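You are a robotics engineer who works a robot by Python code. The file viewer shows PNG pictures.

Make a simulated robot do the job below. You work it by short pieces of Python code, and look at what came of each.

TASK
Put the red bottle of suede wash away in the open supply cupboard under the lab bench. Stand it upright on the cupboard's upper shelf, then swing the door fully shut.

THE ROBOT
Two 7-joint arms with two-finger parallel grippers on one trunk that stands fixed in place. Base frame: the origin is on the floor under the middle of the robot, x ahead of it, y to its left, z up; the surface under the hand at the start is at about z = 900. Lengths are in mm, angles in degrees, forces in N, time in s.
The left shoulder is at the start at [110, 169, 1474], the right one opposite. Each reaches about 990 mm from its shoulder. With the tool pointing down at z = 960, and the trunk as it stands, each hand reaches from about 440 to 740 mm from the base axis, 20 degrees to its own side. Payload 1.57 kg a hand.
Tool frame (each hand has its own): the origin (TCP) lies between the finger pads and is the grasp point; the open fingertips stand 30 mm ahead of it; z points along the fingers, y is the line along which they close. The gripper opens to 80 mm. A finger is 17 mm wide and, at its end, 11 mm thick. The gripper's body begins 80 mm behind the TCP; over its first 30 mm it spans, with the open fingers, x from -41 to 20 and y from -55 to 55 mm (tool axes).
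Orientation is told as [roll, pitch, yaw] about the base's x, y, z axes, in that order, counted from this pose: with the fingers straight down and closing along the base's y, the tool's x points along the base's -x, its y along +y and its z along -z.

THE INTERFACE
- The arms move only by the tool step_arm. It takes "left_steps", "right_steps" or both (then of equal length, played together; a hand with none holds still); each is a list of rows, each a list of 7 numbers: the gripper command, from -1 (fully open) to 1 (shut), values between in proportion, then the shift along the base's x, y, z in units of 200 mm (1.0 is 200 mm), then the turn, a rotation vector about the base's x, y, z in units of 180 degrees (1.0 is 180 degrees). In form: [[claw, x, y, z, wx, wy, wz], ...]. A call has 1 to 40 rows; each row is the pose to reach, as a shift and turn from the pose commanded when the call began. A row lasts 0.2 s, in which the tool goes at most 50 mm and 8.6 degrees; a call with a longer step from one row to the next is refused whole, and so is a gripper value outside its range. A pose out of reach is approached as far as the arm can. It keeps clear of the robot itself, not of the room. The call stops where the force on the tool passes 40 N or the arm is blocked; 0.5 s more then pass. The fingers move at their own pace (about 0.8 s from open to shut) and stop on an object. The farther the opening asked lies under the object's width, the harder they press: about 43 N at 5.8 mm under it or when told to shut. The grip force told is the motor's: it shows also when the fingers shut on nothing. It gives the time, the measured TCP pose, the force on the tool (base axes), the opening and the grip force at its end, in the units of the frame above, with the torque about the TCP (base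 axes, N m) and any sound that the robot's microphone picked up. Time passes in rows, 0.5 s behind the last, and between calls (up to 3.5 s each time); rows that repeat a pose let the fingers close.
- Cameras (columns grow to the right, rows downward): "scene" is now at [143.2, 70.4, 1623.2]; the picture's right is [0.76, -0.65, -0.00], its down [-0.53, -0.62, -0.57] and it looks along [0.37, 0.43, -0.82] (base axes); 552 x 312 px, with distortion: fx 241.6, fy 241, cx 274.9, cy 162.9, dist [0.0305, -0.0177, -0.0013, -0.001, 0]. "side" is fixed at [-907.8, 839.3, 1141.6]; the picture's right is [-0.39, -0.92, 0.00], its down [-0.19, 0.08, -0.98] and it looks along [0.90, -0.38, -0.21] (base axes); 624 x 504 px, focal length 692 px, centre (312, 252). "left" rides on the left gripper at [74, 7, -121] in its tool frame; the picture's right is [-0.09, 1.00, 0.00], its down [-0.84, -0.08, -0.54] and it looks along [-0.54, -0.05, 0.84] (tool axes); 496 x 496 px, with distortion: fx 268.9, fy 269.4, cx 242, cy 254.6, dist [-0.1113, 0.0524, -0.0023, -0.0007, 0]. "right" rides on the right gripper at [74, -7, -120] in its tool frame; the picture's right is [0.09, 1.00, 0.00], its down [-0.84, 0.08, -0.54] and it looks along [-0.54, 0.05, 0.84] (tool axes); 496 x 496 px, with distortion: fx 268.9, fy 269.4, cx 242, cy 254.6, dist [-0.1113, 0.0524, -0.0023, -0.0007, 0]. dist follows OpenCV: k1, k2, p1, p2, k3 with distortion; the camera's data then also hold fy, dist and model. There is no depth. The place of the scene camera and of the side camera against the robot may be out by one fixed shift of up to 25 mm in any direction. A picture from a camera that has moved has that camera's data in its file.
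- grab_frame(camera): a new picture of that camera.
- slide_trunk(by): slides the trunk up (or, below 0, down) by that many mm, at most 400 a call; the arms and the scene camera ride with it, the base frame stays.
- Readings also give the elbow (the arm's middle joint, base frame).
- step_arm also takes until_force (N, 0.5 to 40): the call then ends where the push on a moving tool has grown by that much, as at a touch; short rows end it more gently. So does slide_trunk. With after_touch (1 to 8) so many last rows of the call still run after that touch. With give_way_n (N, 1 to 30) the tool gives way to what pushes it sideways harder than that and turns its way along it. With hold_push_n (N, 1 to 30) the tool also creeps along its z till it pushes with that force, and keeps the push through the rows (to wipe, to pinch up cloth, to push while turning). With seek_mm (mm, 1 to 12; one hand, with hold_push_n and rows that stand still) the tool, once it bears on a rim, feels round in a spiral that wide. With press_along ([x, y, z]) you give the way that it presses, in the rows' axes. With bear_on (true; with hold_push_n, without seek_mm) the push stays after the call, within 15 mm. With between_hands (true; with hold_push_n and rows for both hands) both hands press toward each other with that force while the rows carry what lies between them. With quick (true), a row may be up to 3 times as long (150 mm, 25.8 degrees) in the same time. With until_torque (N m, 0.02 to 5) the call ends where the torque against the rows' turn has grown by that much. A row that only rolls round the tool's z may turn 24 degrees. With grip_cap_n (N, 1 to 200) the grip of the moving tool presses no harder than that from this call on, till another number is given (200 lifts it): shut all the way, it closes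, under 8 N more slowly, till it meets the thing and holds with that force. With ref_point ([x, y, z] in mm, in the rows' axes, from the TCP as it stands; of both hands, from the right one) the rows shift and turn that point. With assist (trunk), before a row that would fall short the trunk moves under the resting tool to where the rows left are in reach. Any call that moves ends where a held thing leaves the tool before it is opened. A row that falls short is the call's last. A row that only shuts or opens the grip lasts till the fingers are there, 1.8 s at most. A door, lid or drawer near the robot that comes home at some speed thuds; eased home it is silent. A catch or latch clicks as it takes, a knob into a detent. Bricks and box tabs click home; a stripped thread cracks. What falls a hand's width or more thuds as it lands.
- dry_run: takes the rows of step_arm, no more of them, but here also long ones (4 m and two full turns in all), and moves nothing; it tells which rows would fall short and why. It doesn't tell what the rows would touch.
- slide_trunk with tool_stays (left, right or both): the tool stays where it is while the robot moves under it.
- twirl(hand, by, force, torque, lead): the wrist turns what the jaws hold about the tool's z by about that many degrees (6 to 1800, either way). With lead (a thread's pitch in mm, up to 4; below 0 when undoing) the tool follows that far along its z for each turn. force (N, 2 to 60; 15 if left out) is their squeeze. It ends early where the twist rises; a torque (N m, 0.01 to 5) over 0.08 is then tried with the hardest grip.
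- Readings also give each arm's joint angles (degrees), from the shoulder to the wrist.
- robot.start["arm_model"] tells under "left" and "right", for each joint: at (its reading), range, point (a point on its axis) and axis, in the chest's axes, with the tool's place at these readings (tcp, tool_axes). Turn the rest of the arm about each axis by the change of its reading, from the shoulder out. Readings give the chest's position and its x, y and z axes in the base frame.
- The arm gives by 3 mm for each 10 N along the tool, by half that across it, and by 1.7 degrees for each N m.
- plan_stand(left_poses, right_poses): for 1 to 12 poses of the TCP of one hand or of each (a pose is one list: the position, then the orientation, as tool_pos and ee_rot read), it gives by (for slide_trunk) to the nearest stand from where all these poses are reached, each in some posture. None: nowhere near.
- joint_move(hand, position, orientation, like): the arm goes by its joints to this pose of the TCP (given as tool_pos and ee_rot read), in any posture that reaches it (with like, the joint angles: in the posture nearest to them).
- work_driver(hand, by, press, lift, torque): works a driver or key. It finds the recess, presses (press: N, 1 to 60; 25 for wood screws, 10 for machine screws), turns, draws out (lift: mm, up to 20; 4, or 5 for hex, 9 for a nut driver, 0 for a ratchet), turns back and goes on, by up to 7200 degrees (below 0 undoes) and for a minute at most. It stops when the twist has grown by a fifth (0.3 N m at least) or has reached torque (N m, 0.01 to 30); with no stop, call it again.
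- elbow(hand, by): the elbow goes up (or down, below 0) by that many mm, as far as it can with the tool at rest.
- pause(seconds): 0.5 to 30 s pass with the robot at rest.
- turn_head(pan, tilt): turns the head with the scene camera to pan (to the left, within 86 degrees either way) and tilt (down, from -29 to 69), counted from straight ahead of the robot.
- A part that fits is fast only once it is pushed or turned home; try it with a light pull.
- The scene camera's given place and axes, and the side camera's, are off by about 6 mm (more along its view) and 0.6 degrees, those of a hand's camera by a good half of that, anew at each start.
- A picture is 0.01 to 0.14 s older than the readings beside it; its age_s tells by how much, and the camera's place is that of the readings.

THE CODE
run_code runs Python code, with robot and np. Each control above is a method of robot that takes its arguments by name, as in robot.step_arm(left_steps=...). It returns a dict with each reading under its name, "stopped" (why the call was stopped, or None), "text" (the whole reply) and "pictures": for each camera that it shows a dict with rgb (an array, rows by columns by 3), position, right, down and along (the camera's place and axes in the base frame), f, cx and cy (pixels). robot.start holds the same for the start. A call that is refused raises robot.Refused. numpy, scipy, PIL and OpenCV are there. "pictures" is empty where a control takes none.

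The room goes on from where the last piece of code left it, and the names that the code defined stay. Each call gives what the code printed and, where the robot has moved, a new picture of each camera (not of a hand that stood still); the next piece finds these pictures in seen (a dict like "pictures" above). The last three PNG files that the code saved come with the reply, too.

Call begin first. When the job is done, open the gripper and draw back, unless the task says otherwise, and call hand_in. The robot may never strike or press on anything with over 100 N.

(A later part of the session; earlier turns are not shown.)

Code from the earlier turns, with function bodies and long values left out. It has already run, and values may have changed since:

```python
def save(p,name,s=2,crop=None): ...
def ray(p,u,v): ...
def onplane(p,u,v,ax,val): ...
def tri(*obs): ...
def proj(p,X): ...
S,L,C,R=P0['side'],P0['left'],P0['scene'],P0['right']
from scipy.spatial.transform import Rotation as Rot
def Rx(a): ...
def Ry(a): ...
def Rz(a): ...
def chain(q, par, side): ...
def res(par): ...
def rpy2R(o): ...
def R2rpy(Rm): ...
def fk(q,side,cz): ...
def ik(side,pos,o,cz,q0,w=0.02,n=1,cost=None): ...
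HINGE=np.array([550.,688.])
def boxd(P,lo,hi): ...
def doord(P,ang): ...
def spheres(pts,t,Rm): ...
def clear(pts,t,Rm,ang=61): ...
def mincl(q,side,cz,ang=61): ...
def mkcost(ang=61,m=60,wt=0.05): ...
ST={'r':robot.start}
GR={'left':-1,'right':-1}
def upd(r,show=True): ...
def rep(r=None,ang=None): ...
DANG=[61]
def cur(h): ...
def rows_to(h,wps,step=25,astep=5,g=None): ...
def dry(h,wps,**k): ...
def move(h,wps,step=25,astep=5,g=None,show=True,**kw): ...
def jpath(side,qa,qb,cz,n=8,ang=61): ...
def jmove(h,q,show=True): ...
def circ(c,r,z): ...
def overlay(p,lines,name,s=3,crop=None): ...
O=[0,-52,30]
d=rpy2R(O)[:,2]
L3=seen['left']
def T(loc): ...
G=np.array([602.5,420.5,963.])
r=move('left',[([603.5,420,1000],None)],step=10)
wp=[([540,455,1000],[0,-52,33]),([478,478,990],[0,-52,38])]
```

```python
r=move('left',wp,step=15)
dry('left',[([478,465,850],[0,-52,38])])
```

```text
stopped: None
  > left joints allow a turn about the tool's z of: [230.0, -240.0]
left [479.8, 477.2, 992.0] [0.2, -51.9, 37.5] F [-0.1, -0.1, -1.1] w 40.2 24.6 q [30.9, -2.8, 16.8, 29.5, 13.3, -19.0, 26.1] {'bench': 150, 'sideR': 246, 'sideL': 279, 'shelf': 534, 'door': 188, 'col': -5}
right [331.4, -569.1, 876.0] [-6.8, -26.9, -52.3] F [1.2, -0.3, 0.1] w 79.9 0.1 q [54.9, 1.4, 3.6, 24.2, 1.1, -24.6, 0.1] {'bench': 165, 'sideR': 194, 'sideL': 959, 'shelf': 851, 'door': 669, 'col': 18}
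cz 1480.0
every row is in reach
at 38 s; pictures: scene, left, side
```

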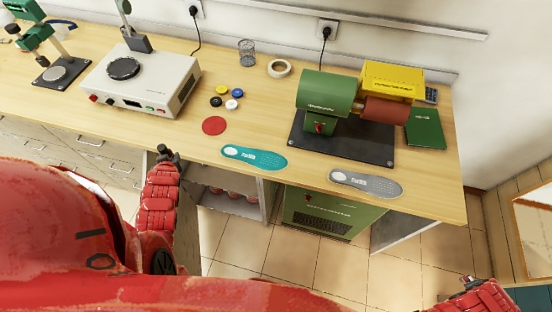

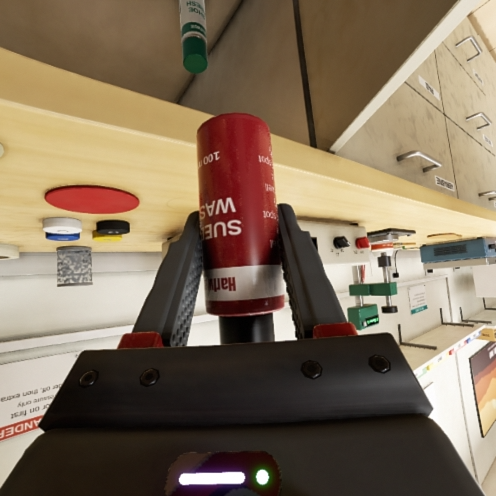

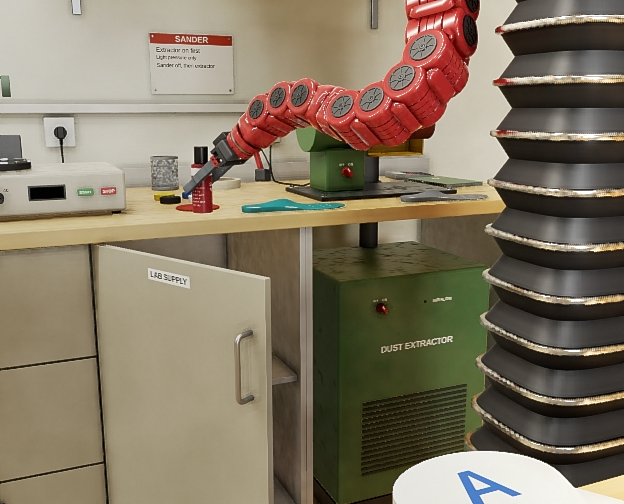

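```python
L4=seen['left']
print('edge',[onplane(L4,u,v,2,900) for u,v in [(0,70),(150,120),(400,190)]])
print('door top',[onplane(L4,u,v,2,860) for u,v in [(333,151),(400,78),(465,2)]])
print('green cap',tri((L4,195,64),(L3,277,35)))
r=move('left',[([465,472,985],[0,-52,38]),([465,465,850],[0,-52,38])],step=12,until_force=6)
```

```text
edge [array([518.6, 372.3, 900. ]), array([525.5, 444.9, 900. ]), array([523.5, 786.4, 900. ])]
door top [array([546.9, 671.6, 860. ]), array([440.2, 614.6, 860. ]), array([395.4, 587.6, 860. ])]
green cap (array([731.4, 585. , 632.4]), [1.8, 1.8])
stopped: None
  > left joints allow a turn about the tool's z of: [340.0, -300.0]
left [465.5, 465.5, 849.5] [0.4, -51.9, 38.1] F [-0.8, 0.3, -1.2] w 40.2 24.4 q [24.0, -2.0, 8.6, 20.0, -4.2, -8.2, 27.0] {'bench': 68, 'sideR': 169, 'sideL': 234, 'shelf': 415, 'door': 94, 'col': 0}
right [331.5, -569.1, 876.0] [-6.8, -27.0, -52.3] F [-0.3, 0.5, 0.8] w 79.9 0.0 q [54.9, 1.4, 3.6, 24.2, 1.2, -24.6, 0.1] {'bench': 164, 'sideR': 194, 'sideL': 959, 'shelf': 851, 'door': 669, 'col': 18}
cz 1480.0
at 45 s; pictures: scene, left, side
```

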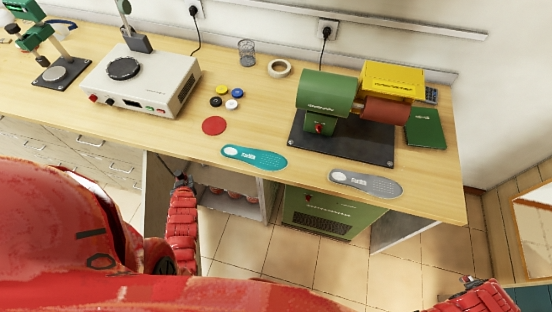

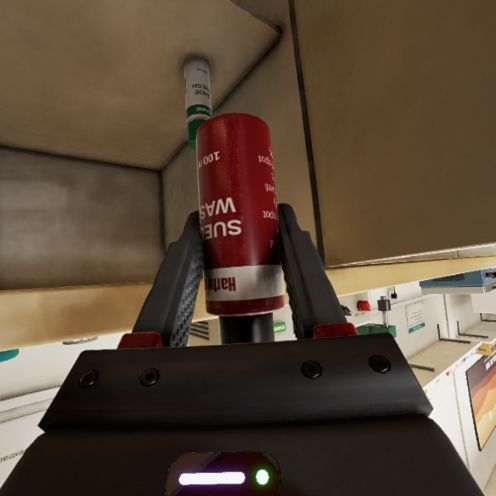

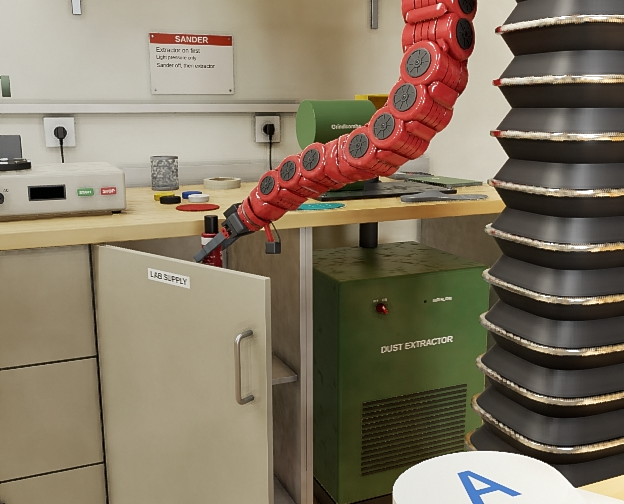

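```python
L5=seen['left']
ok=True
for cz in (1400,1320,1260):
    a=mincl(ST['r']['left_joint angles'],'left',cz); b=mincl(ST['r']['right_joint angles'],'right',cz); print(a,b)
    ok&=min(v for k,v in a.items() if k!='col')>40
if ok: r=upd(robot.slide_trunk(by=-200))
```

```text
{'bench': 68, 'sideR': 162, 'sideL': 229, 'shelf': 344, 'door': 80, 'col': 0} {'bench': 152, 'sideR': 171, 'sideL': 936, 'shelf': 799, 'door': 635, 'col': 18}
{'bench': 109, 'sideR': 162, 'sideL': 229, 'shelf': 273, 'door': 80, 'col': 0} {'bench': 160, 'sideR': 169, 'sideL': 918, 'shelf': 752, 'door': 610, 'col': 18}
{'bench': 157, 'sideR': 162, 'sideL': 229, 'shelf': 224, 'door': 80, 'col': 0} {'bench': 184, 'sideR': 169, 'sideL': 909, 'shelf': 720, 'door': 596, 'col': 18}
stopped: None
left [462.7, 464.1, 648.8] [0.1, -52.3, 38.2] F [0.7, -0.6, -1.3] w 40.2 24.3 q [23.7, -2.0, 8.7, 19.8, -4.9, -7.9, 28.0] {'bench': 142, 'sideR': 162, 'sideL': 229, 'shelf': 239, 'door': 80, 'col': 0}
right [332.1, -569.4, 678.1] [-6.8, -27.0, -52.3] F [-0.2, 0.3, 0.0] w 79.9 0.2 q [54.8, 1.3, 3.7, 24.3, 1.3, -24.6, 0.2] {'bench': 175, 'sideR': 170, 'sideL': 912, 'shelf': 730, 'door': 599, 'col': 17}
cz 1280.5
at 48 s; pictures: scene, right, left, side
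```

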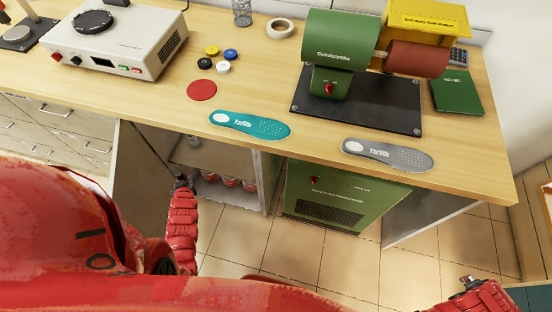

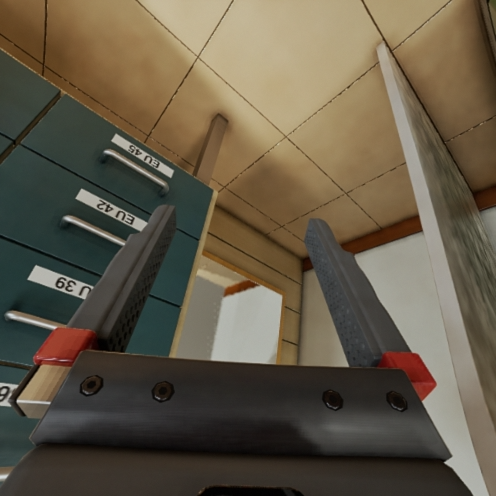

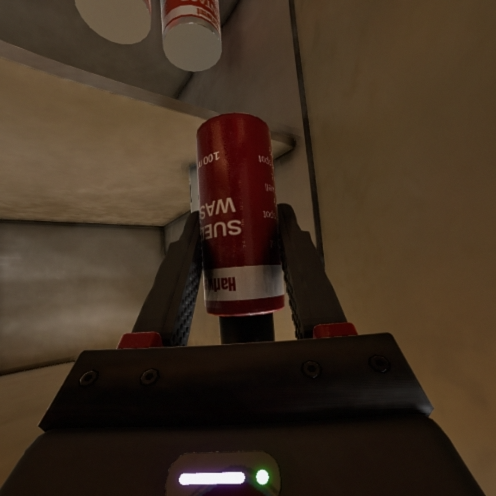

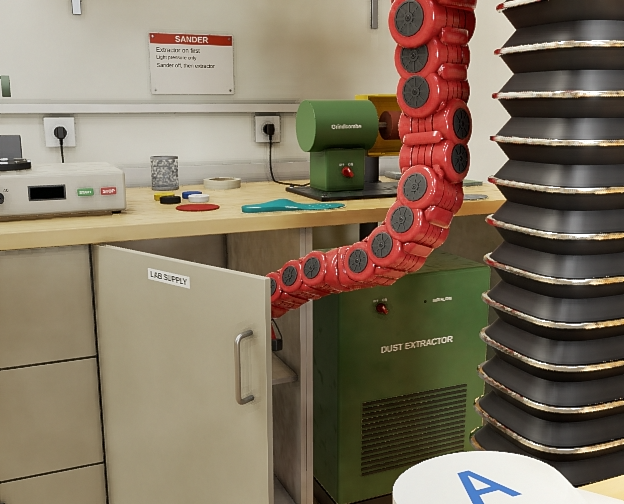

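```python
L6=seen['left']
print('front left',tri((L5,282,32),(L6,295,143)),'back',tri((L5,161,169),(L6,164,226)))
print([onplane(L6,u,v,2,497) for u,v in [(0,58),(190,116)]])
q=ST['r']['left_joint angles']
for name,pos,cz,yaw in [('a',[540,460,630],1260,32),('a',[540,460,630],1200,32),('a',[540,460,630],1130,32),('b',[620,450,600],1130,28),('in',[695,440,590],1130,25),('in',[695,440,562],1130,25),('in',[695,440,562],1100,25)]:
    e,q,c=ik('left',np.array(pos),[0,-52,yaw],cz,q,w=0.02)[0]; print(name,cz,round(e,1),q,mincl(q,'left',cz))
```

```text
front left (array([611.7, 687.4, 463.1]), [0.6, 0.6]) back (array([1201.4,  681.7,  472. ]), [2.0, 2.0])
[array([578.3, 350.4, 497. ]), array([577.5, 495.9, 497. ])]
a 1260 0.0 [15.5  1.7 10.  16.   3.8 -6.5 21. ] {'bench': 118, 'sideR': 130, 'sideL': 202, 'shelf': 188, 'door': 112, 'col': 16}
a 1200 0.0 [ 17.7  -0.2  12.6  21.5   8.  -11.8  22. ] {'bench': 118, 'sideR': 130, 'sideL': 202, 'shelf': 188, 'door': 105, 'col': 7}
a 1130 0.0 [ 22.5  -0.9  15.3  26.5  13.4 -17.2  22.5] {'bench': 118, 'sideR': 130, 'sideL': 202, 'shelf': 188, 'door': 91, 'col': 4}
b 1130 0.0 [ 13.4   3.8  12.2  19.9  11.3 -13.7  16. ] {'bench': 91, 'sideR': 100, 'sideL': 200, 'shelf': 130, 'door': 123, 'col': 25}
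in 1130 0.0 [ 11.    9.5   8.7  13.2   9.9 -10.2   6.9] {'bench': 65, 'sideR': 68, 'sideL': 206, 'shelf': 85, 'door': 166, 'col': 49}
in 1130 0.0 [12.3 10.6  7.2 10.2  9.5 -7.3  3.9] {'bench': 89, 'sideR': 67, 'sideL': 206, 'shelf': 59, 'door': 173, 'col': 55}
in 1100 0.0 [ 11.3   9.4   8.6  13.4   9.7 -10.4   6.9] {'bench': 92, 'sideR': 68, 'sideL': 206, 'shelf': 59, 'door': 165, 'col': 49}
at 48 s; pictures: none, as the robot has not moved
```

```python
r=move('left',[([540,455,635],[0,-52,30])],step=15,until_force=8)
r=upd(robot.slide_trunk(by=-170,tool_stays='left'))
```

```text
stopped: None
  > left joints allow a turn about the tool's z of: [350.0, -290.0]
left [541.0, 455.5, 635.3] [0.1, -52.0, 30.0] F [0.5, -0.4, -0.6] w 40.2 24.5 q [10.0, 2.2, 11.9, 14.1, 7.0, -4.9, 22.1] {'bench': 109, 'sideR': 126, 'sideL': 202, 'shelf': 195, 'door': 115, 'col': 17}
right [333.1, -569.0, 677.5] [-6.8, -27.0, -52.3] F [0.0, 0.2, 0.3] w 79.9 0.0 q [54.9, 1.4, 3.7, 24.2, 1.3, -24.6, 0.2] {'bench': 175, 'sideR': 170, 'sideL': 912, 'shelf': 731, 'door': 600, 'col': 18}
cz 1280.5
stopped: None
left [541.9, 457.0, 633.8] [0.1, -51.8, 30.1] F [0.5, 0.1, -1.9] w 40.2 24.8 q [21.3, -0.7, 20.4, 27.6, 20.7, -18.6, 26.9] {'bench': 108, 'sideR': 127, 'sideL': 200, 'shelf': 192, 'door': 69, 'col': 5}
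right [331.9, -569.8, 507.7] [-6.8, -27.0, -52.3] F [0.0, 0.0, -0.4] w 79.9 0.1 q [54.7, 1.4, 3.7, 24.2, 1.3, -24.7, 0.3] {'bench': 233, 'sideR': 169, 'sideL': 892, 'shelf': 656, 'door': 577, 'col': 18}
cz 1109.6
at 55 s; pictures: scene, right, left, side
```

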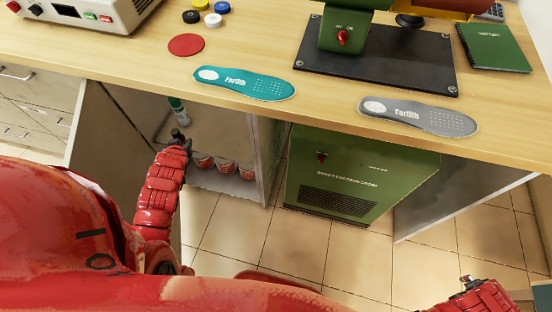

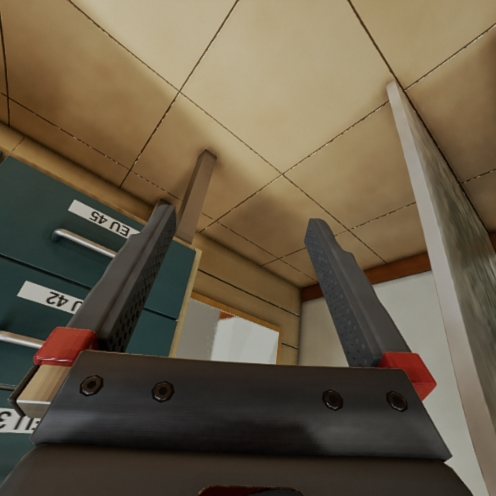

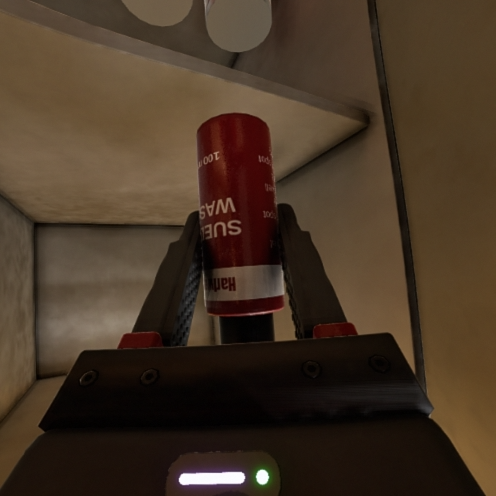

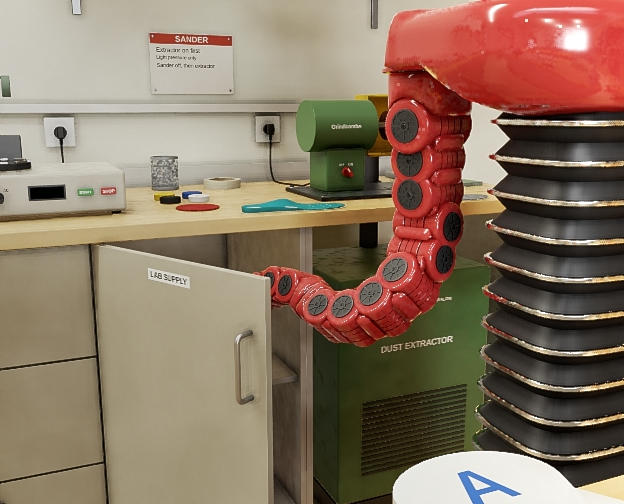

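```python
L7=seen['left']
print('front left',tri((L5,282,32),(L7,369,123)))
wp=[([620,447,615],[0,-52,27]),([698,435,595],[0,-52,25])]
dry('left',wp)
r=move('left',wp,step=12,until_force=6)
```

```text
front left (array([606.2, 679.1, 473.5]), [0.7, 0.7])
every row is in reach
stopped: None
  > left joints allow a turn about the tool's z of: [180.0, -180.0]
left [696.9, 434.6, 594.6] [0.3, -51.9, 24.8] F [0.3, -0.2, -1.4] w 40.2 24.1 q [1.9, 8.8, 14.7, 14.5, 15.4, -12.2, 13.5] {'bench': 55, 'sideR': 61, 'sideL': 212, 'shelf': 93, 'door': 159, 'col': 41}
right [332.9, -569.2, 506.7] [-6.8, -27.0, -52.3] F [0.0, 0.6, -0.8] w 79.9 0.0 q [54.8, 1.4, 3.7, 24.2, 1.3, -24.6, 0.2] {'bench': 234, 'sideR': 169, 'sideL': 892, 'shelf': 656, 'door': 577, 'col': 18}
cz 1109.7
at 62 s; pictures: scene, left, side
```

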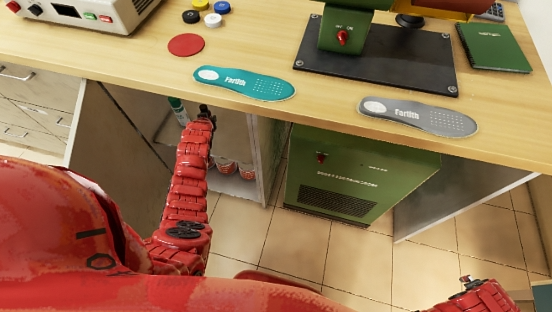

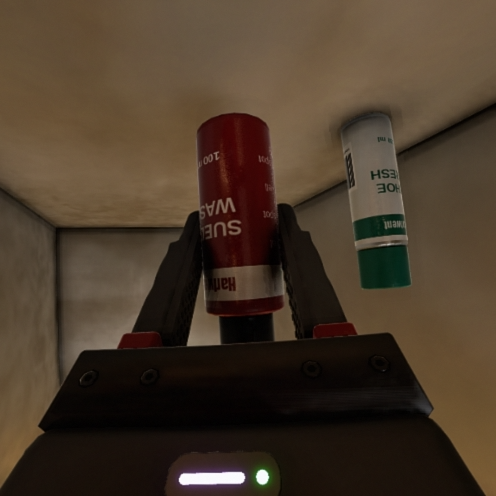

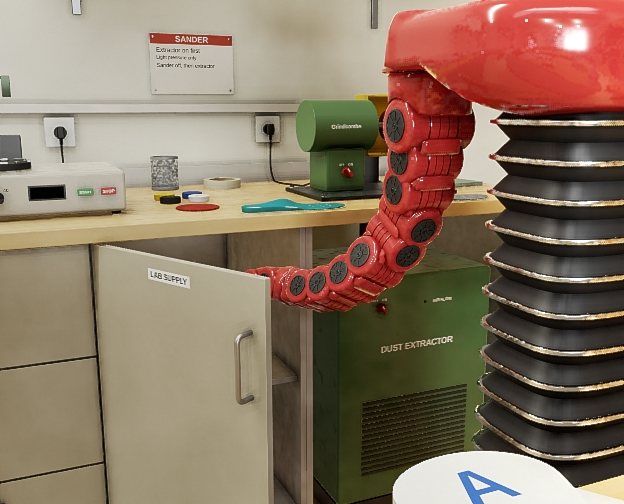

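```python
L8=seen['left']
print('green base',tri((L8,367,124),(L5,196,63)))
wp=[([698,435,525],[-0.2,-52,25])]
dry('left',wp)
r=move('left',wp,step=2.5,until_force=3)
print(robot.pause(seconds=1)['left_wrist_force'])
```

```text
green base (array([733.8, 586.8, 473.6]), [1.2, 1.2])
every row is in reach
stopped: stopped in row 25 (left hand): the force on the tool changed by as much as was asked; the commanded pose now lies on the row's line, as far along as the tool got
  > left joints allow a turn about the tool's z of: [170.0, -330.0]
  > stopped in row 25 (left hand): the force on the tool changed by as much as was asked; the commanded pose now lies on the row's line, as far along as the tool got
left [699.8, 433.0, 540.4] [-0.5, -52.2, 25.3] F [-0.1, -0.4, -0.6] w 40.2 24.0 q [2.3, 11.0, 12.0, 8.7, 16.9, -6.4, 5.5] {'bench': 100, 'sideR': 60, 'sideL': 212, 'shelf': 39, 'door': 180, 'col': 49}
right [332.9, -569.2, 506.7] [-6.8, -27.0, -52.3] F [0.5, 0.0, -0.2] w 79.9 0.1 q [54.8, 1.4, 3.7, 24.2, 1.3, -24.6, 0.3] {'bench': 234, 'sideR': 169, 'sideL': 892, 'shelf': 656, 'door': 577, 'col': 18}
cz 1109.6
[1.3, 0.5, 0.2]
at 68 s; pictures: scene, left, side
```

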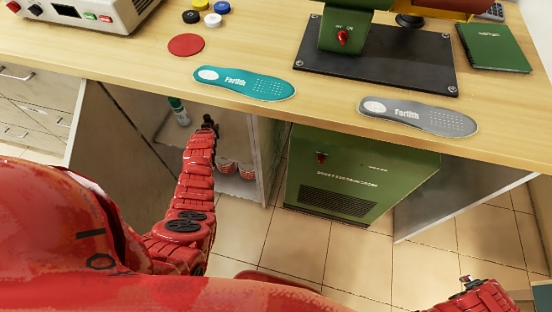

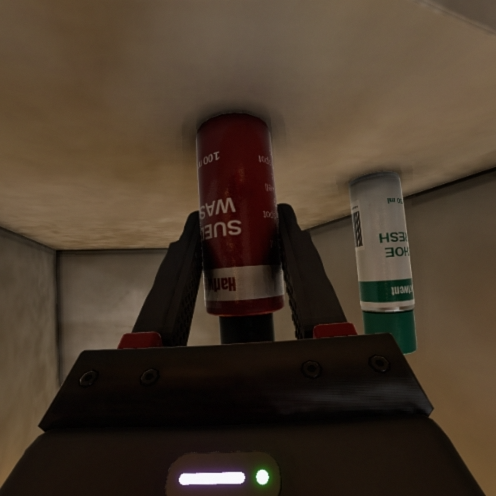

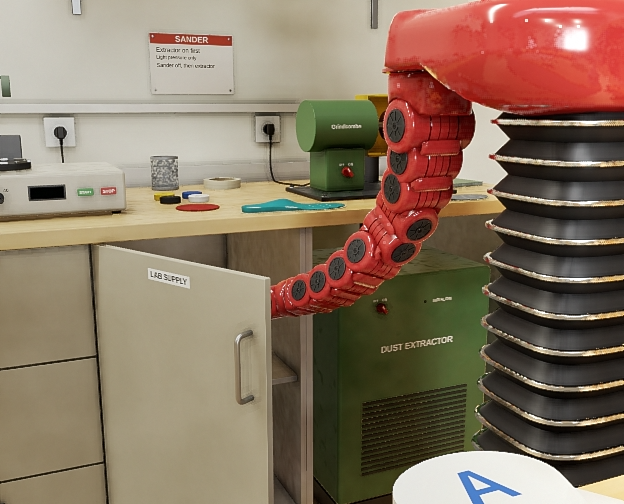

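```python
GR['left']=-1
r=upd(robot.step_arm(left_steps=[[g,0,0,0,0,0,0] for g in (-0.15,-0.15,-0.4,-0.7,-1,-1)]))
```

```text
stopped: None
  > left joints allow a turn about the tool's z of: [170.0, -330.0]
left [699.0, 433.5, 539.8] [-0.4, -51.9, 25.3] F [-1.1, 0.6, -1.0] w 79.9 0.1 q [2.1, 10.8, 12.1, 8.9, 16.7, -6.6, 6.1] {'bench': 102, 'sideR': 60, 'sideL': 213, 'shelf': 39, 'door': 179, 'col': 48}
right [332.9, -569.2, 506.7] [-6.8, -26.9, -52.2] F [-0.7, 0.2, 0.0] w 79.9 0.0 q [54.8, 1.4, 3.7, 24.2, 1.3, -24.6, 0.2] {'bench': 234, 'sideR': 169, 'sideL': 892, 'shelf': 656, 'door': 577, 'col': 18}
cz 1109.7
at 71 s; pictures: scene, left, side
```

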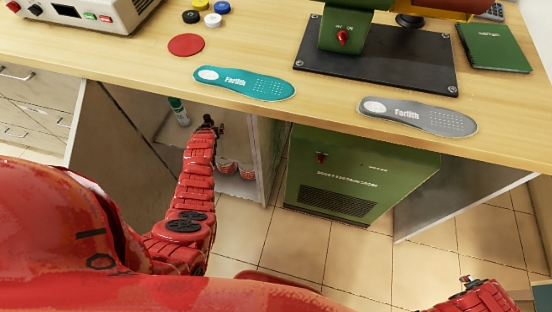

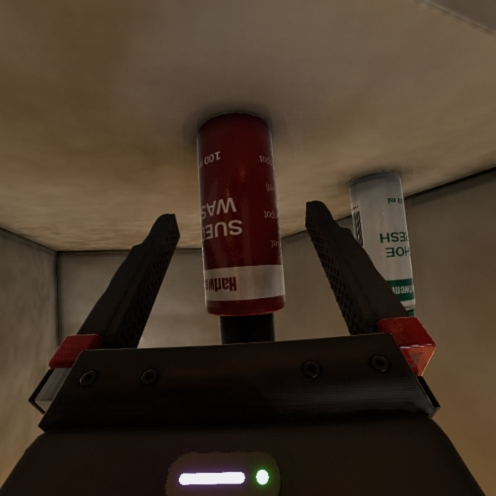

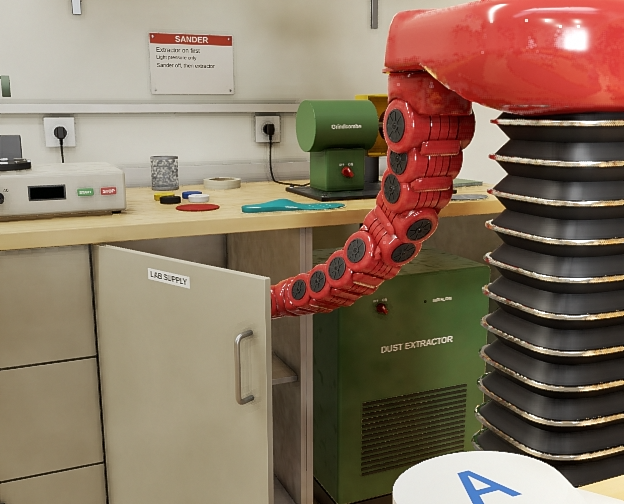

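```python
p,Rm=cur('left'); d=Rm[:,2]
wp=[(p-100*d,None),([545,420,615],[0,-52,28])]
dry('left',wp)
r=move('left',wp,step=12,until_force=8)
```

```text
every row is in reach
stopped: None
  > left joints allow a turn about the tool's z of: [230.0, -240.0]
left [544.1, 421.2, 615.3] [-0.3, -52.4, 27.7] F [0.1, -0.1, -1.2] w 79.9 0.1 q [17.7, -1.8, 18.6, 27.5, 16.0, -17.5, 27.7] {'bench': 121, 'sideR': 96, 'sideL': 230, 'shelf': 175, 'door': 86, 'col': 0}
right [332.8, -569.2, 506.6] [-6.8, -26.9, -52.2] F [0.1, 0.9, 0.1] w 79.9 0.0 q [54.7, 1.4, 3.7, 24.2, 1.2, -24.6, 0.3] {'bench': 232, 'sideR': 169, 'sideL': 892, 'shelf': 656, 'door': 577, 'col': 18}
cz 1111.4
at 79 s; pictures: scene, left, side
```

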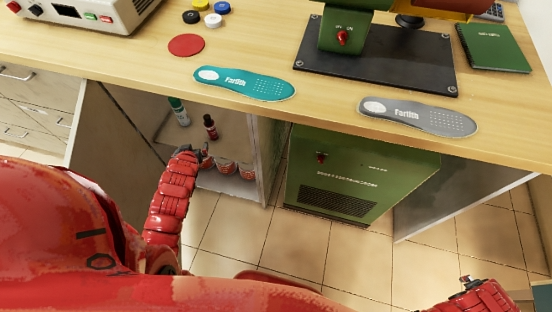

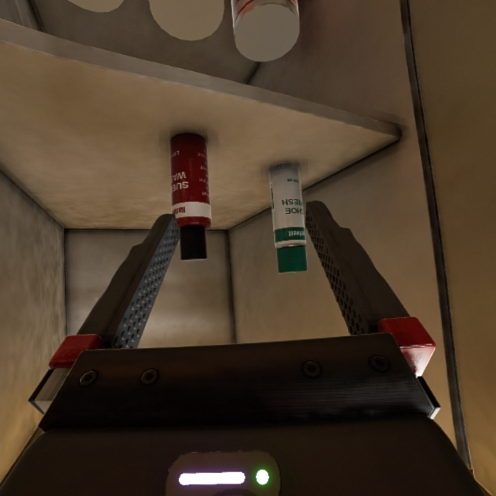

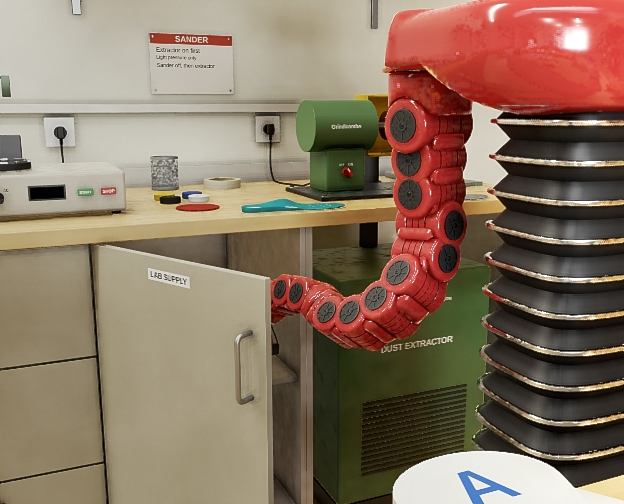

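```python
L9=seen['left']
r=upd(robot.slide_trunk(by=165,tool_stays='left'))
wp=[([450,470,650],[0,-52,40])]
dry('left',wp)
r=move('left',wp,step=15,until_force=8)
```

```text
stopped: None
left [543.8, 421.3, 615.1] [-0.1, -52.4, 27.9] F [0.3, -0.4, -0.2] w 79.9 0.1 q [9.1, 1.9, 9.8, 13.9, -3.1, -4.1, 28.7] {'bench': 122, 'sideR': 96, 'sideL': 232, 'shelf': 176, 'door': 132, 'col': 16}
right [333.2, -568.9, 672.3] [-6.8, -26.9, -52.2] F [-0.4, 0.7, -0.6] w 79.9 0.1 q [54.8, 1.4, 3.7, 24.3, 1.4, -24.7, 0.3] {'bench': 176, 'sideR': 169, 'sideL': 911, 'shelf': 728, 'door': 599, 'col': 18}
cz 1274.4
every row is in reach
stopped: None
  > left joints allow a turn about the tool's z of: [340.0, -300.0]
left [451.4, 471.4, 650.1] [0.5, -51.6, 39.5] F [0.6, -0.1, 0.0] w 79.9 0.0 q [22.0, -2.8, 10.9, 20.8, -4.6, -9.1, 33.7] {'bench': 146, 'sideR': 172, 'sideL': 231, 'shelf': 246, 'door': 71, 'col': -4}
right [333.2, -568.9, 672.7] [-6.9, -27.0, -52.1] F [-0.1, 0.5, -0.1] w 79.9 0.0 q [54.7, 1.4, 3.7, 24.3, 1.3, -24.7, 0.3] {'bench': 175, 'sideR': 168, 'sideL': 911, 'shelf': 727, 'door': 599, 'col': 18}
cz 1274.4
at 87 s; pictures: scene, right, left, side
```

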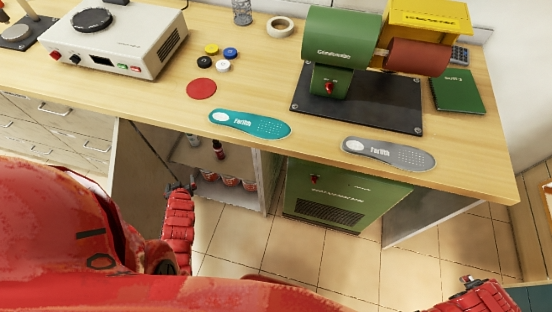

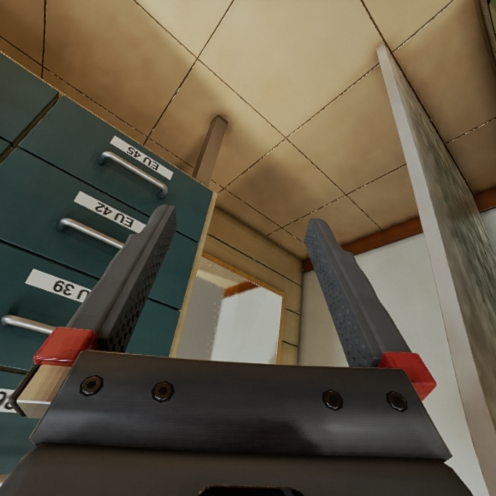

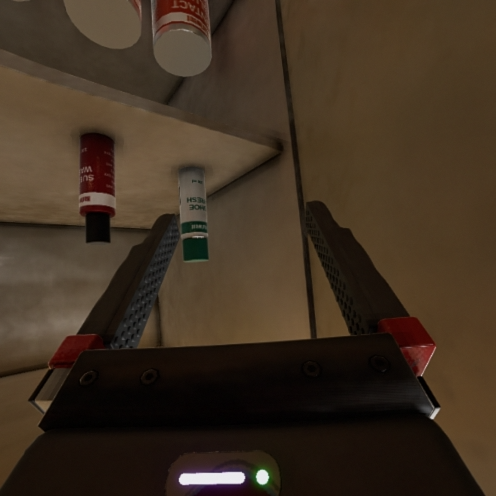

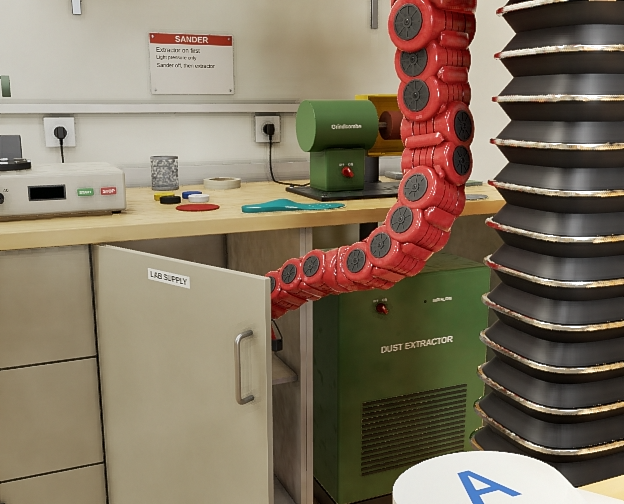

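```python
GR['left']=1
r=upd(robot.step_arm(left_steps=[[1,0,0,0,0,0,0]]*2,grip_cap_n=25),False)
r=upd(robot.slide_trunk(by=205))
wp=[([450,480,985],[0,-50,42])]
dry('left',wp)
if r['stopped'] is None: r=move('left',wp,step=15,until_force=8)
```

```text
stopped: None
left [450.7, 470.0, 854.7] [0.1, -52.0, 39.6] F [-0.1, -0.8, 0.6] w 0.1 0.1 q [22.7, -2.8, 10.6, 20.8, -4.7, -8.9, 32.9] {'bench': 80, 'sideR': 181, 'sideL': 237, 'shelf': 423, 'door': 87, 'col': -4}
right [332.8, -569.4, 876.1] [-6.8, -26.9, -52.2] F [-0.4, -0.5, 1.1] w 79.9 0.0 q [54.7, 1.4, 3.8, 24.4, 1.4, -24.8, 0.4] {'bench': 164, 'sideR': 194, 'sideL': 959, 'shelf': 850, 'door': 668, 'col': 18}
cz 1476.9
every row is in reach
stopped: None
  > left joints allow a turn about the tool's z of: [230.0, -230.0]
left [450.6, 481.6, 984.9] [0.0, -49.9, 42.2] F [-0.6, 0.2, 0.5] w 0.1 0.0 q [33.0, -3.8, 18.8, 30.6, 13.1, -20.2, 32.5] {'bench': 157, 'sideR': 254, 'sideL': 287, 'shelf': 541, 'door': 182, 'col': -10}
right [332.6, -569.4, 876.6] [-6.8, -26.9, -52.2] F [0.2, 0.6, -0.3] w 79.9 0.1 q [54.7, 1.4, 3.8, 24.4, 1.4, -24.8, 0.4] {'bench': 164, 'sideR': 194, 'sideL': 959, 'shelf': 850, 'door': 668, 'col': 18}
cz 1476.9
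at 99 s; pictures: scene, right, left, side
```

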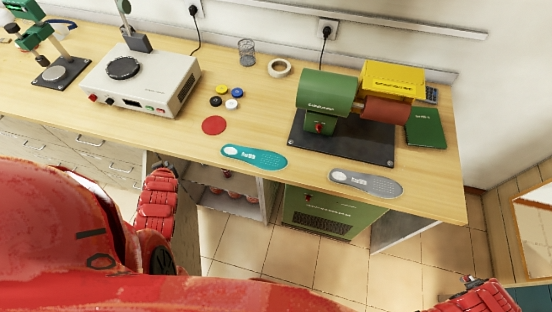

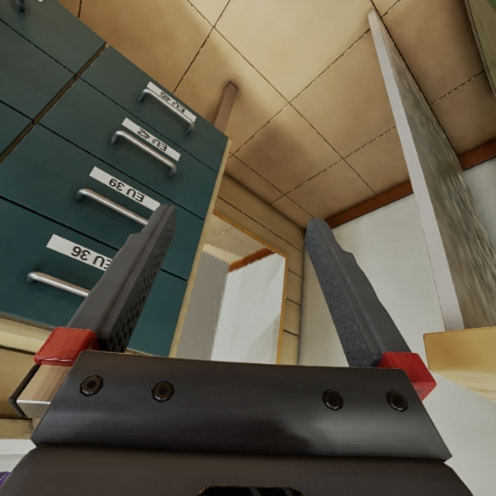

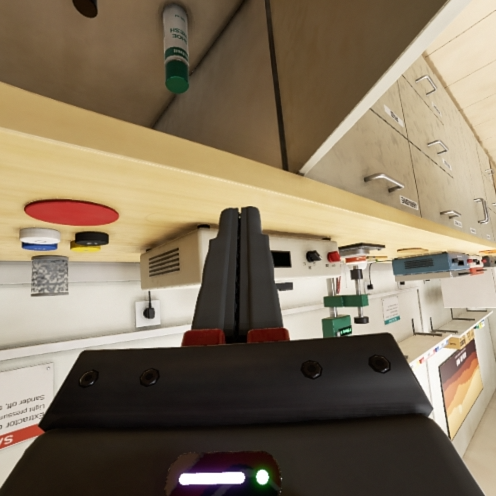

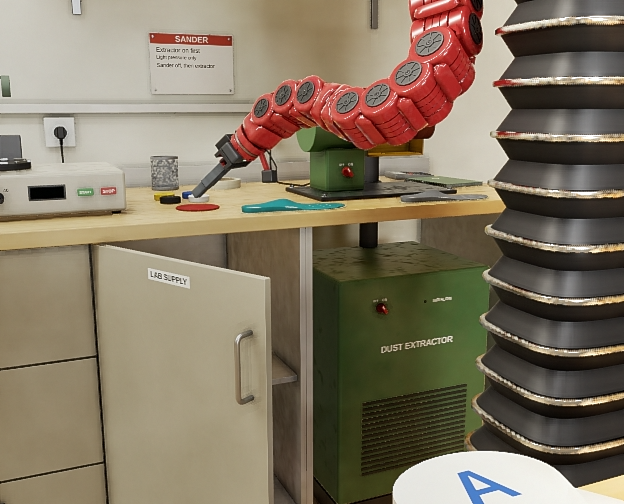

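```python
L10=seen['left']
def doorpose(a,tau,psi,rho=300,zt=805,off=0,H=None,t=0):
    H=HINGE if H is None else H
    a_=np.radians(a); u=np.array([-np.sin(a_),-np.cos(a_),0]); n=np.array([-np.cos(a_),np.sin(a_),0])
    tip=np.r_[H,zt]+rho*u+(t+off)*n
    ax=np.cross([0,0,-1],-n); Rm=Rot.from_rotvec(ax*np.radians(tau)).as_matrix()@rpy2R([0,0,psi])
    return tip-30*Rm[:,2],R2rpy(Rm)
q=ST['r']['left_joint angles']
seq=[('over',np.array([380,560,990]),[0,-20,30],61),('over',)+doorpose(61,12,20,zt=960,off=50)+(61,),('down',)+doorpose(61,12,20,off=50)+(61,)]
for a,tau,psi in [(61,12,20),(50,15,15),(40,20,10),(30,28,5),(20,36,5),(10,42,5),(0,45,5)]:
    seq.append((a,)+doorpose(a,tau,psi,off=8)+(a,))
for name,pos,o,a in seq:
    e,q,c=ik('left',pos,o,1477,q,w=0.02)[0]; print(name,pos,np.array(o),round(e,1),q,mincl(q,'left',1477,a))
```

```text
over [380 560 990] [  0 -20  30] 0.0 [ 47.5   4.9  22.6  26.2  51.2 -31.6  -5.3] {'bench': 210, 'sideR': 362, 'sideL': 266, 'shelf': 591, 'door': 187, 'col': 38}
over [260.3 591.7 989.3] [-11.9  -1.9  20.2] 0.0 [ 47.9  10.8  26.   17.6  55.8 -38.5 -40. ] {'bench': 293, 'sideR': 463, 'sideL': 312, 'shelf': 641, 'door': 198, 'col': 70}
down [260.3 591.7 834.3] [-11.9  -1.9  20.2] 0.1 [ 55.9  14.3  11.7   7.1  25.8 -27.8 -58.7] {'bench': 235, 'sideR': 415, 'sideL': 244, 'shelf': 512, 'door': 49, 'col': 88}
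61 [280.7 555.  834.3] [-11.9  -1.9  20.2] 0.0 [ 49.1  10.1  14.6  11.9  34.4 -30.  -49. ] {'bench': 215, 'sideR': 374, 'sideL': 234, 'shelf': 500, 'door': 39, 'col': 67}
50 [310.1 507.2 834. ] [-13.6  -6.3  15.8] 0.0 [ 46.5   6.6  15.5  15.9  43.3 -30.6 -45.1] {'bench': 195, 'sideR': 326, 'sideL': 227, 'shelf': 485, 'door': 40, 'col': 47}
40 [343.2 469.9 833.2] [-15.6 -12.7  11.7] 0.0 [ 45.3   4.7  15.2  17.6  49.5 -29.6 -45.9] {'bench': 175, 'sideR': 286, 'sideL': 223, 'shelf': 466, 'door': 40, 'col': 36}
30 [380.9 439.2 831.5] [-17.  -22.6   8.4] 0.0 [ 45.8   3.4  13.5  18.1  54.9 -27.4 -51.9] {'bench': 154, 'sideR': 251, 'sideL': 222, 'shelf': 447, 'door': 44, 'col': 29}
20 [423.3 414.9 829.3] [-17.1 -32.2  10. ] 0.0 [ 45.8   2.3  10.7  18.3  57.5 -24.  -55.6] {'bench': 126, 'sideR': 211, 'sideL': 225, 'shelf': 427, 'door': 50, 'col': 22}
10 [470.3 397.4 827.3] [-13.1 -40.3   9.8] 0.0 [ 43.3   1.5   7.3  18.1  56.2 -19.8 -58.8] {'bench': 89, 'sideR': 166, 'sideL': 229, 'shelf': 407, 'door': 56, 'col': 18}
0 [520.8 388.  826.2] [ -5.  -44.8   7.1] 0.0 [ 37.8   1.8   4.1  17.2  49.2 -15.1 -57.6] {'bench': 42, 'sideR': 118, 'sideL': 234, 'shelf': 390, 'door': 61, 'col': 19}
at 99 s; pictures: none, as the robot has not moved
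```

```python
wp=[([390,555,1010],[0,-22,32]),([270,600,1000],[-11.9,-1.9,20.2])]
dry('left',wp)
r=move('left',wp,step=15,astep=3)
```

```text
every row is in reach
stopped: None
  > left joints allow a turn about the tool's z of: [130.0, -220.0]
left [271.4, 600.4, 1001.1] [-11.8, -1.6, 20.2] F [-0.9, 0.1, -0.5] w 0.1 0.2 q [42.4, 12.0, 27.8, 15.7, 55.1, -38.4, -41.7] {'bench': 294, 'sideR': 471, 'sideL': 312, 'shelf': 650, 'door': 215, 'col': 75}
right [334.0, -568.9, 876.4] [-6.8, -26.9, -52.2] F [-0.3, 0.1, 1.3] w 79.9 0.1 q [54.6, 1.4, 3.8, 24.2, 1.4, -24.6, 0.4] {'bench': 165, 'sideR': 195, 'sideL': 960, 'shelf': 853, 'door': 670, 'col': 18}
cz 1481.9
at 104 s; pictures: scene, left, side
```

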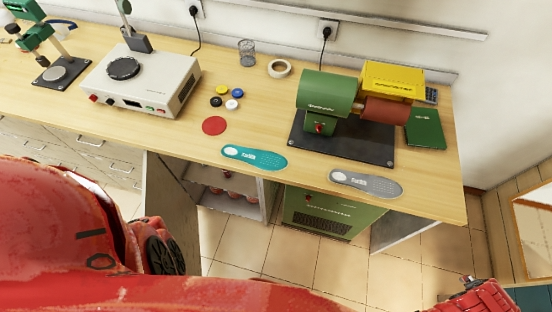

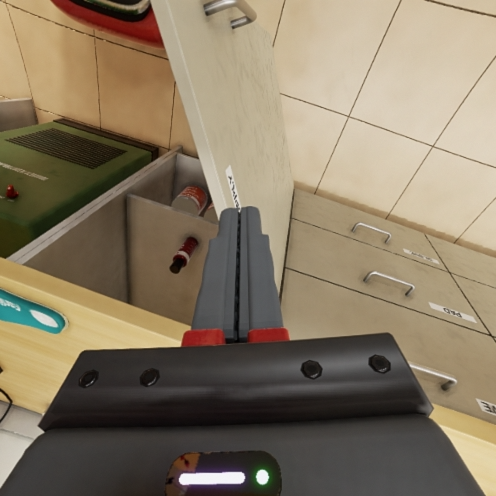

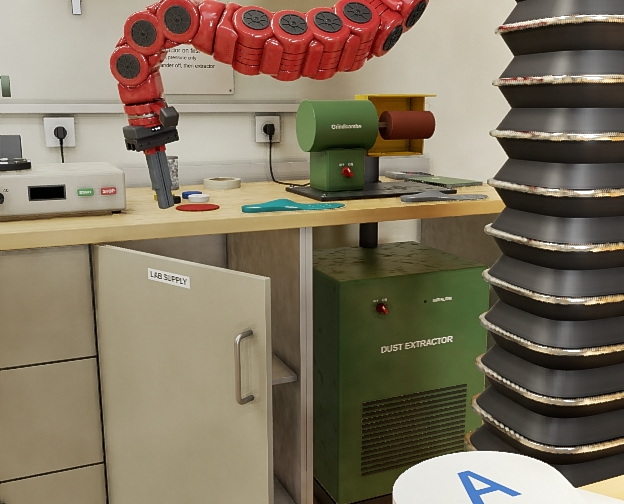

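```python
L11=seen['left']; save(L11,'a.png',4,(120,0,320,260)); save(L10,'b.png',4,(240,0,496,220))
for z in (850,860,870):
    print(z,[onplane(L11,u,v,2,z)[:2] for u,v in [(151,0),(163,0),(212,200),(222,200)]],[onplane(L10,u,v,2,z)[:2] for u,v in [(299,172),(306,175),(449,0),(468,0)]])
print('hinge bottom',onplane(L11,294,187,2,100),'gap line',tri((L10,285,168),(L4,313,145)),tri((L5,322,255),(L4,313,145)))
print('handle',tri((L11,207,9),(S,251,333)),tri((L11,234,24),(S,251,397)))
```

```text
850 [array([174.8, 466.9]), array([172.5, 476.9]), array([329.6, 548.9]), array([325.7, 559.8])] [array([562.5, 685.8]), array([563.7, 703.1]), array([361.5, 577. ]), array([355.4, 587.1])]
860 [array([175.3, 472. ]), array([173. , 481.7]), array([324.2, 550.9]), array([320.5, 561.5])] [array([548.5, 667.1]), array([549.6, 683.3]), array([360.3, 565.2]), array([354.6, 574.7])]
870 [array([175.7, 477.2]), array([173.6, 486.5]), array([318.8, 553. ]), array([315.3, 563.1])] [array([534.5, 648.4]), array([535.5, 663.5]), array([359.1, 553.4]), array([353.8, 562.2])]
hinge bottom [566.4 699.6 100. ] gap line (array([553.6, 644.4, 857. ]), [1.3, 1.3]) (array([571.9, 668.2, 841.3]), [0.8, 0.8])
handle (array([165.3, 492.3, 765.4]), [7.3, 7.3]) (array([164.4, 494.3, 649.4]), [7.7, 7.7])
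at 104 s; pictures: a.png, b.png
```

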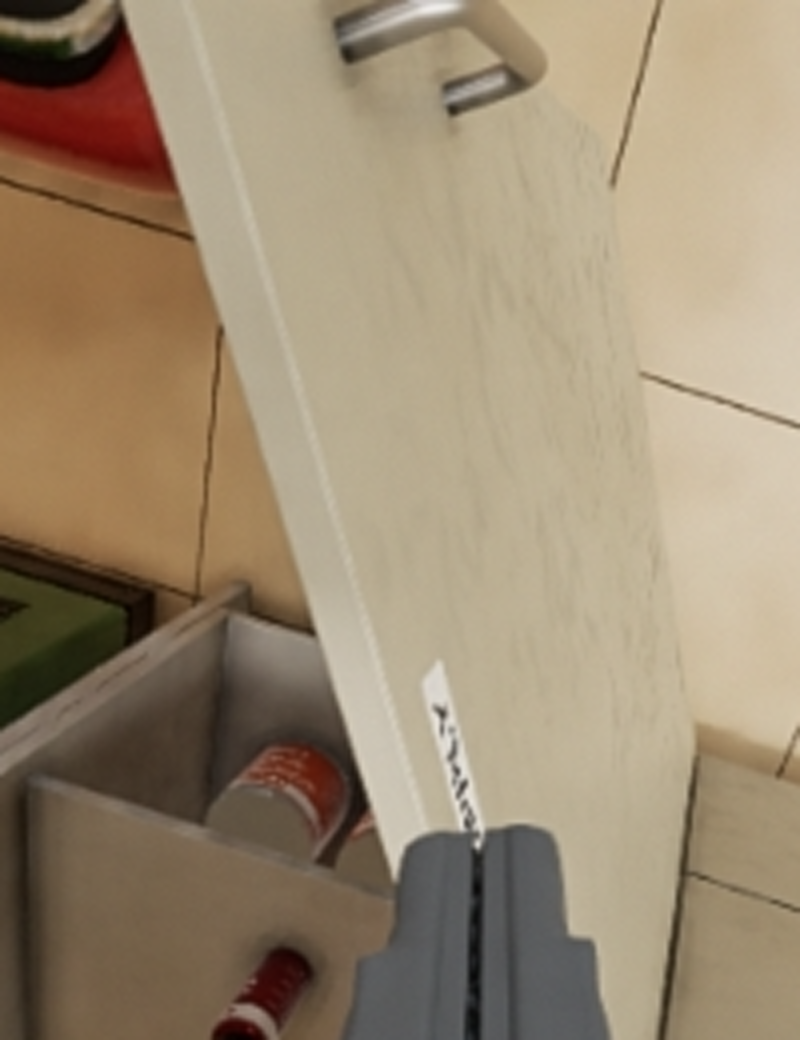

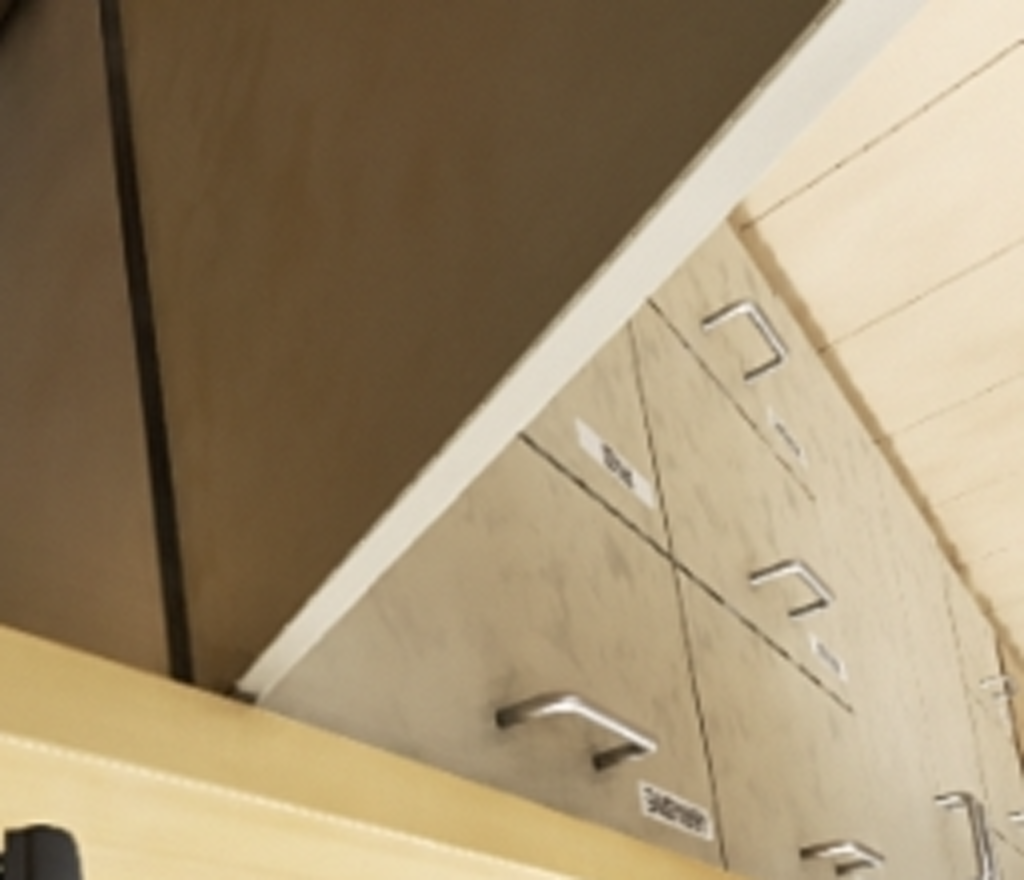

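```python
HINGE=np.array([565.,697.])
def dp(a,off=12,zt=808):
    tau=np.interp(a,[0,10,20,30,40,50,61],[47,43,36,28,21,16,13]); psi=np.interp(a,[0,30,61],[5,5,20])
    return doorpose(a,tau,psi,rho=310,zt=zt,off=off)
wp=[dp(61,50,zt=940),dp(61,50)]
dry('left',wp)
r=move('left',wp,step=12,until_force=5)
if r['stopped'] is None:
    wp=[dp(a) for a in np.arange(61,44,-2)]
    dry('left',wp,step=6)
    r=move('left',wp,step=6,until_force=12)
```

```text
every row is in reach
stopped: None
  > left joints allow a turn about the tool's z of: [110.0, -240.0]
left [265.1, 596.5, 836.4] [-13.0, -2.3, 20.4] F [-0.2, 0.4, 0.1] w 0.1 0.1 q [53.0, 18.0, 13.0, 1.3, 25.2, -24.5, -65.3] {'bench': 233, 'sideR': 419, 'sideL': 240, 'shelf': 515, 'door': 56, 'col': 105}
right [334.0, -568.8, 876.5] [-6.8, -26.9, -52.2] F [0.8, -0.5, -0.5] w 79.9 0.1 q [54.6, 1.4, 3.8, 24.1, 1.4, -24.5, 0.4] {'bench': 164, 'sideR': 194, 'sideL': 960, 'shelf': 852, 'door': 679, 'col': 18}
cz 1481.5
every row is in reach
stopped: None
  > left joints allow a turn about the tool's z of: [120.0, -270.0]
left [330.1, 490.7, 837.3] [-15.3, -9.8, 13.6] F [-0.8, -0.7, 0.2] w 0.1 0.0 q [26.0, 24.4, 25.3, -12.5, 40.6, -15.7, -97.1] {'bench': 184, 'sideR': 308, 'sideL': 221, 'shelf': 477, 'door': 25, 'col': 117}
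right [334.0, -569.0, 876.3] [-6.8, -26.9, -52.2] F [0.2, -0.1, 0.9] w 79.9 0.1 q [54.7, 1.4, 3.8, 24.3, 1.5, -24.7, 0.4] {'bench': 165, 'sideR': 194, 'sideL': 960, 'shelf': 852, 'door': 678, 'col': 18}
cz 1480.0
at 117 s; pictures: scene, left, side
```

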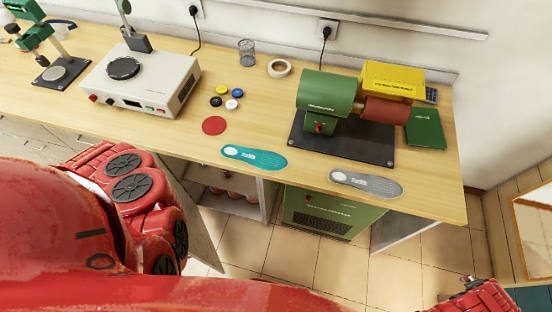

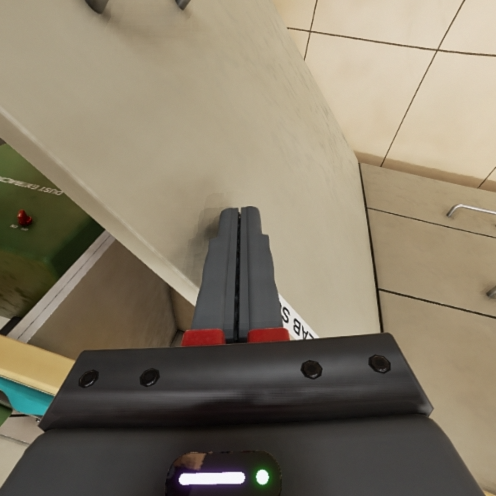

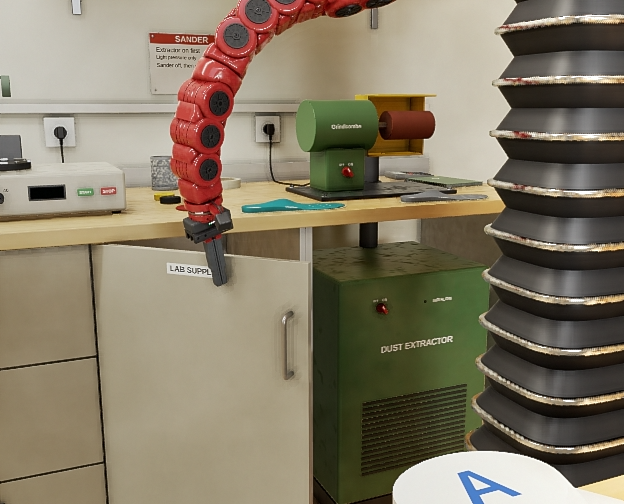

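```python
DANG[0]=20
wp=[dp(a) for a in np.arange(43,19,-2)]
dry('left',[dp(a) for a in np.arange(43,-2,-2)],step=12)
r=move('left',wp,step=6,until_force=12)
```

```text
every row is in reach
stopped: None
  > left joints allow a turn about the tool's z of: [70.0, -310.0]
left [426.2, 418.7, 832.9] [-17.3, -31.1, 9.4] F [-0.4, 0.0, 0.2] w 0.1 0.1 q [6.1, 20.6, 28.7, -13.6, 83.4, -19.6, -127.2] {'bench': 123, 'sideR': 213, 'sideL': 220, 'shelf': 429, 'door': 61, 'col': 88}
right [334.0, -569.1, 876.1] [-6.7, -27.0, -52.2] F [1.0, 0.3, -0.3] w 79.9 0.1 q [54.7, 1.4, 3.7, 23.9, 1.2, -24.2, 0.3] {'bench': 165, 'sideR': 195, 'sideL': 961, 'shelf': 854, 'door': 577, 'col': 18}
cz 1485.0
at 122 s; pictures: scene, left, side
```

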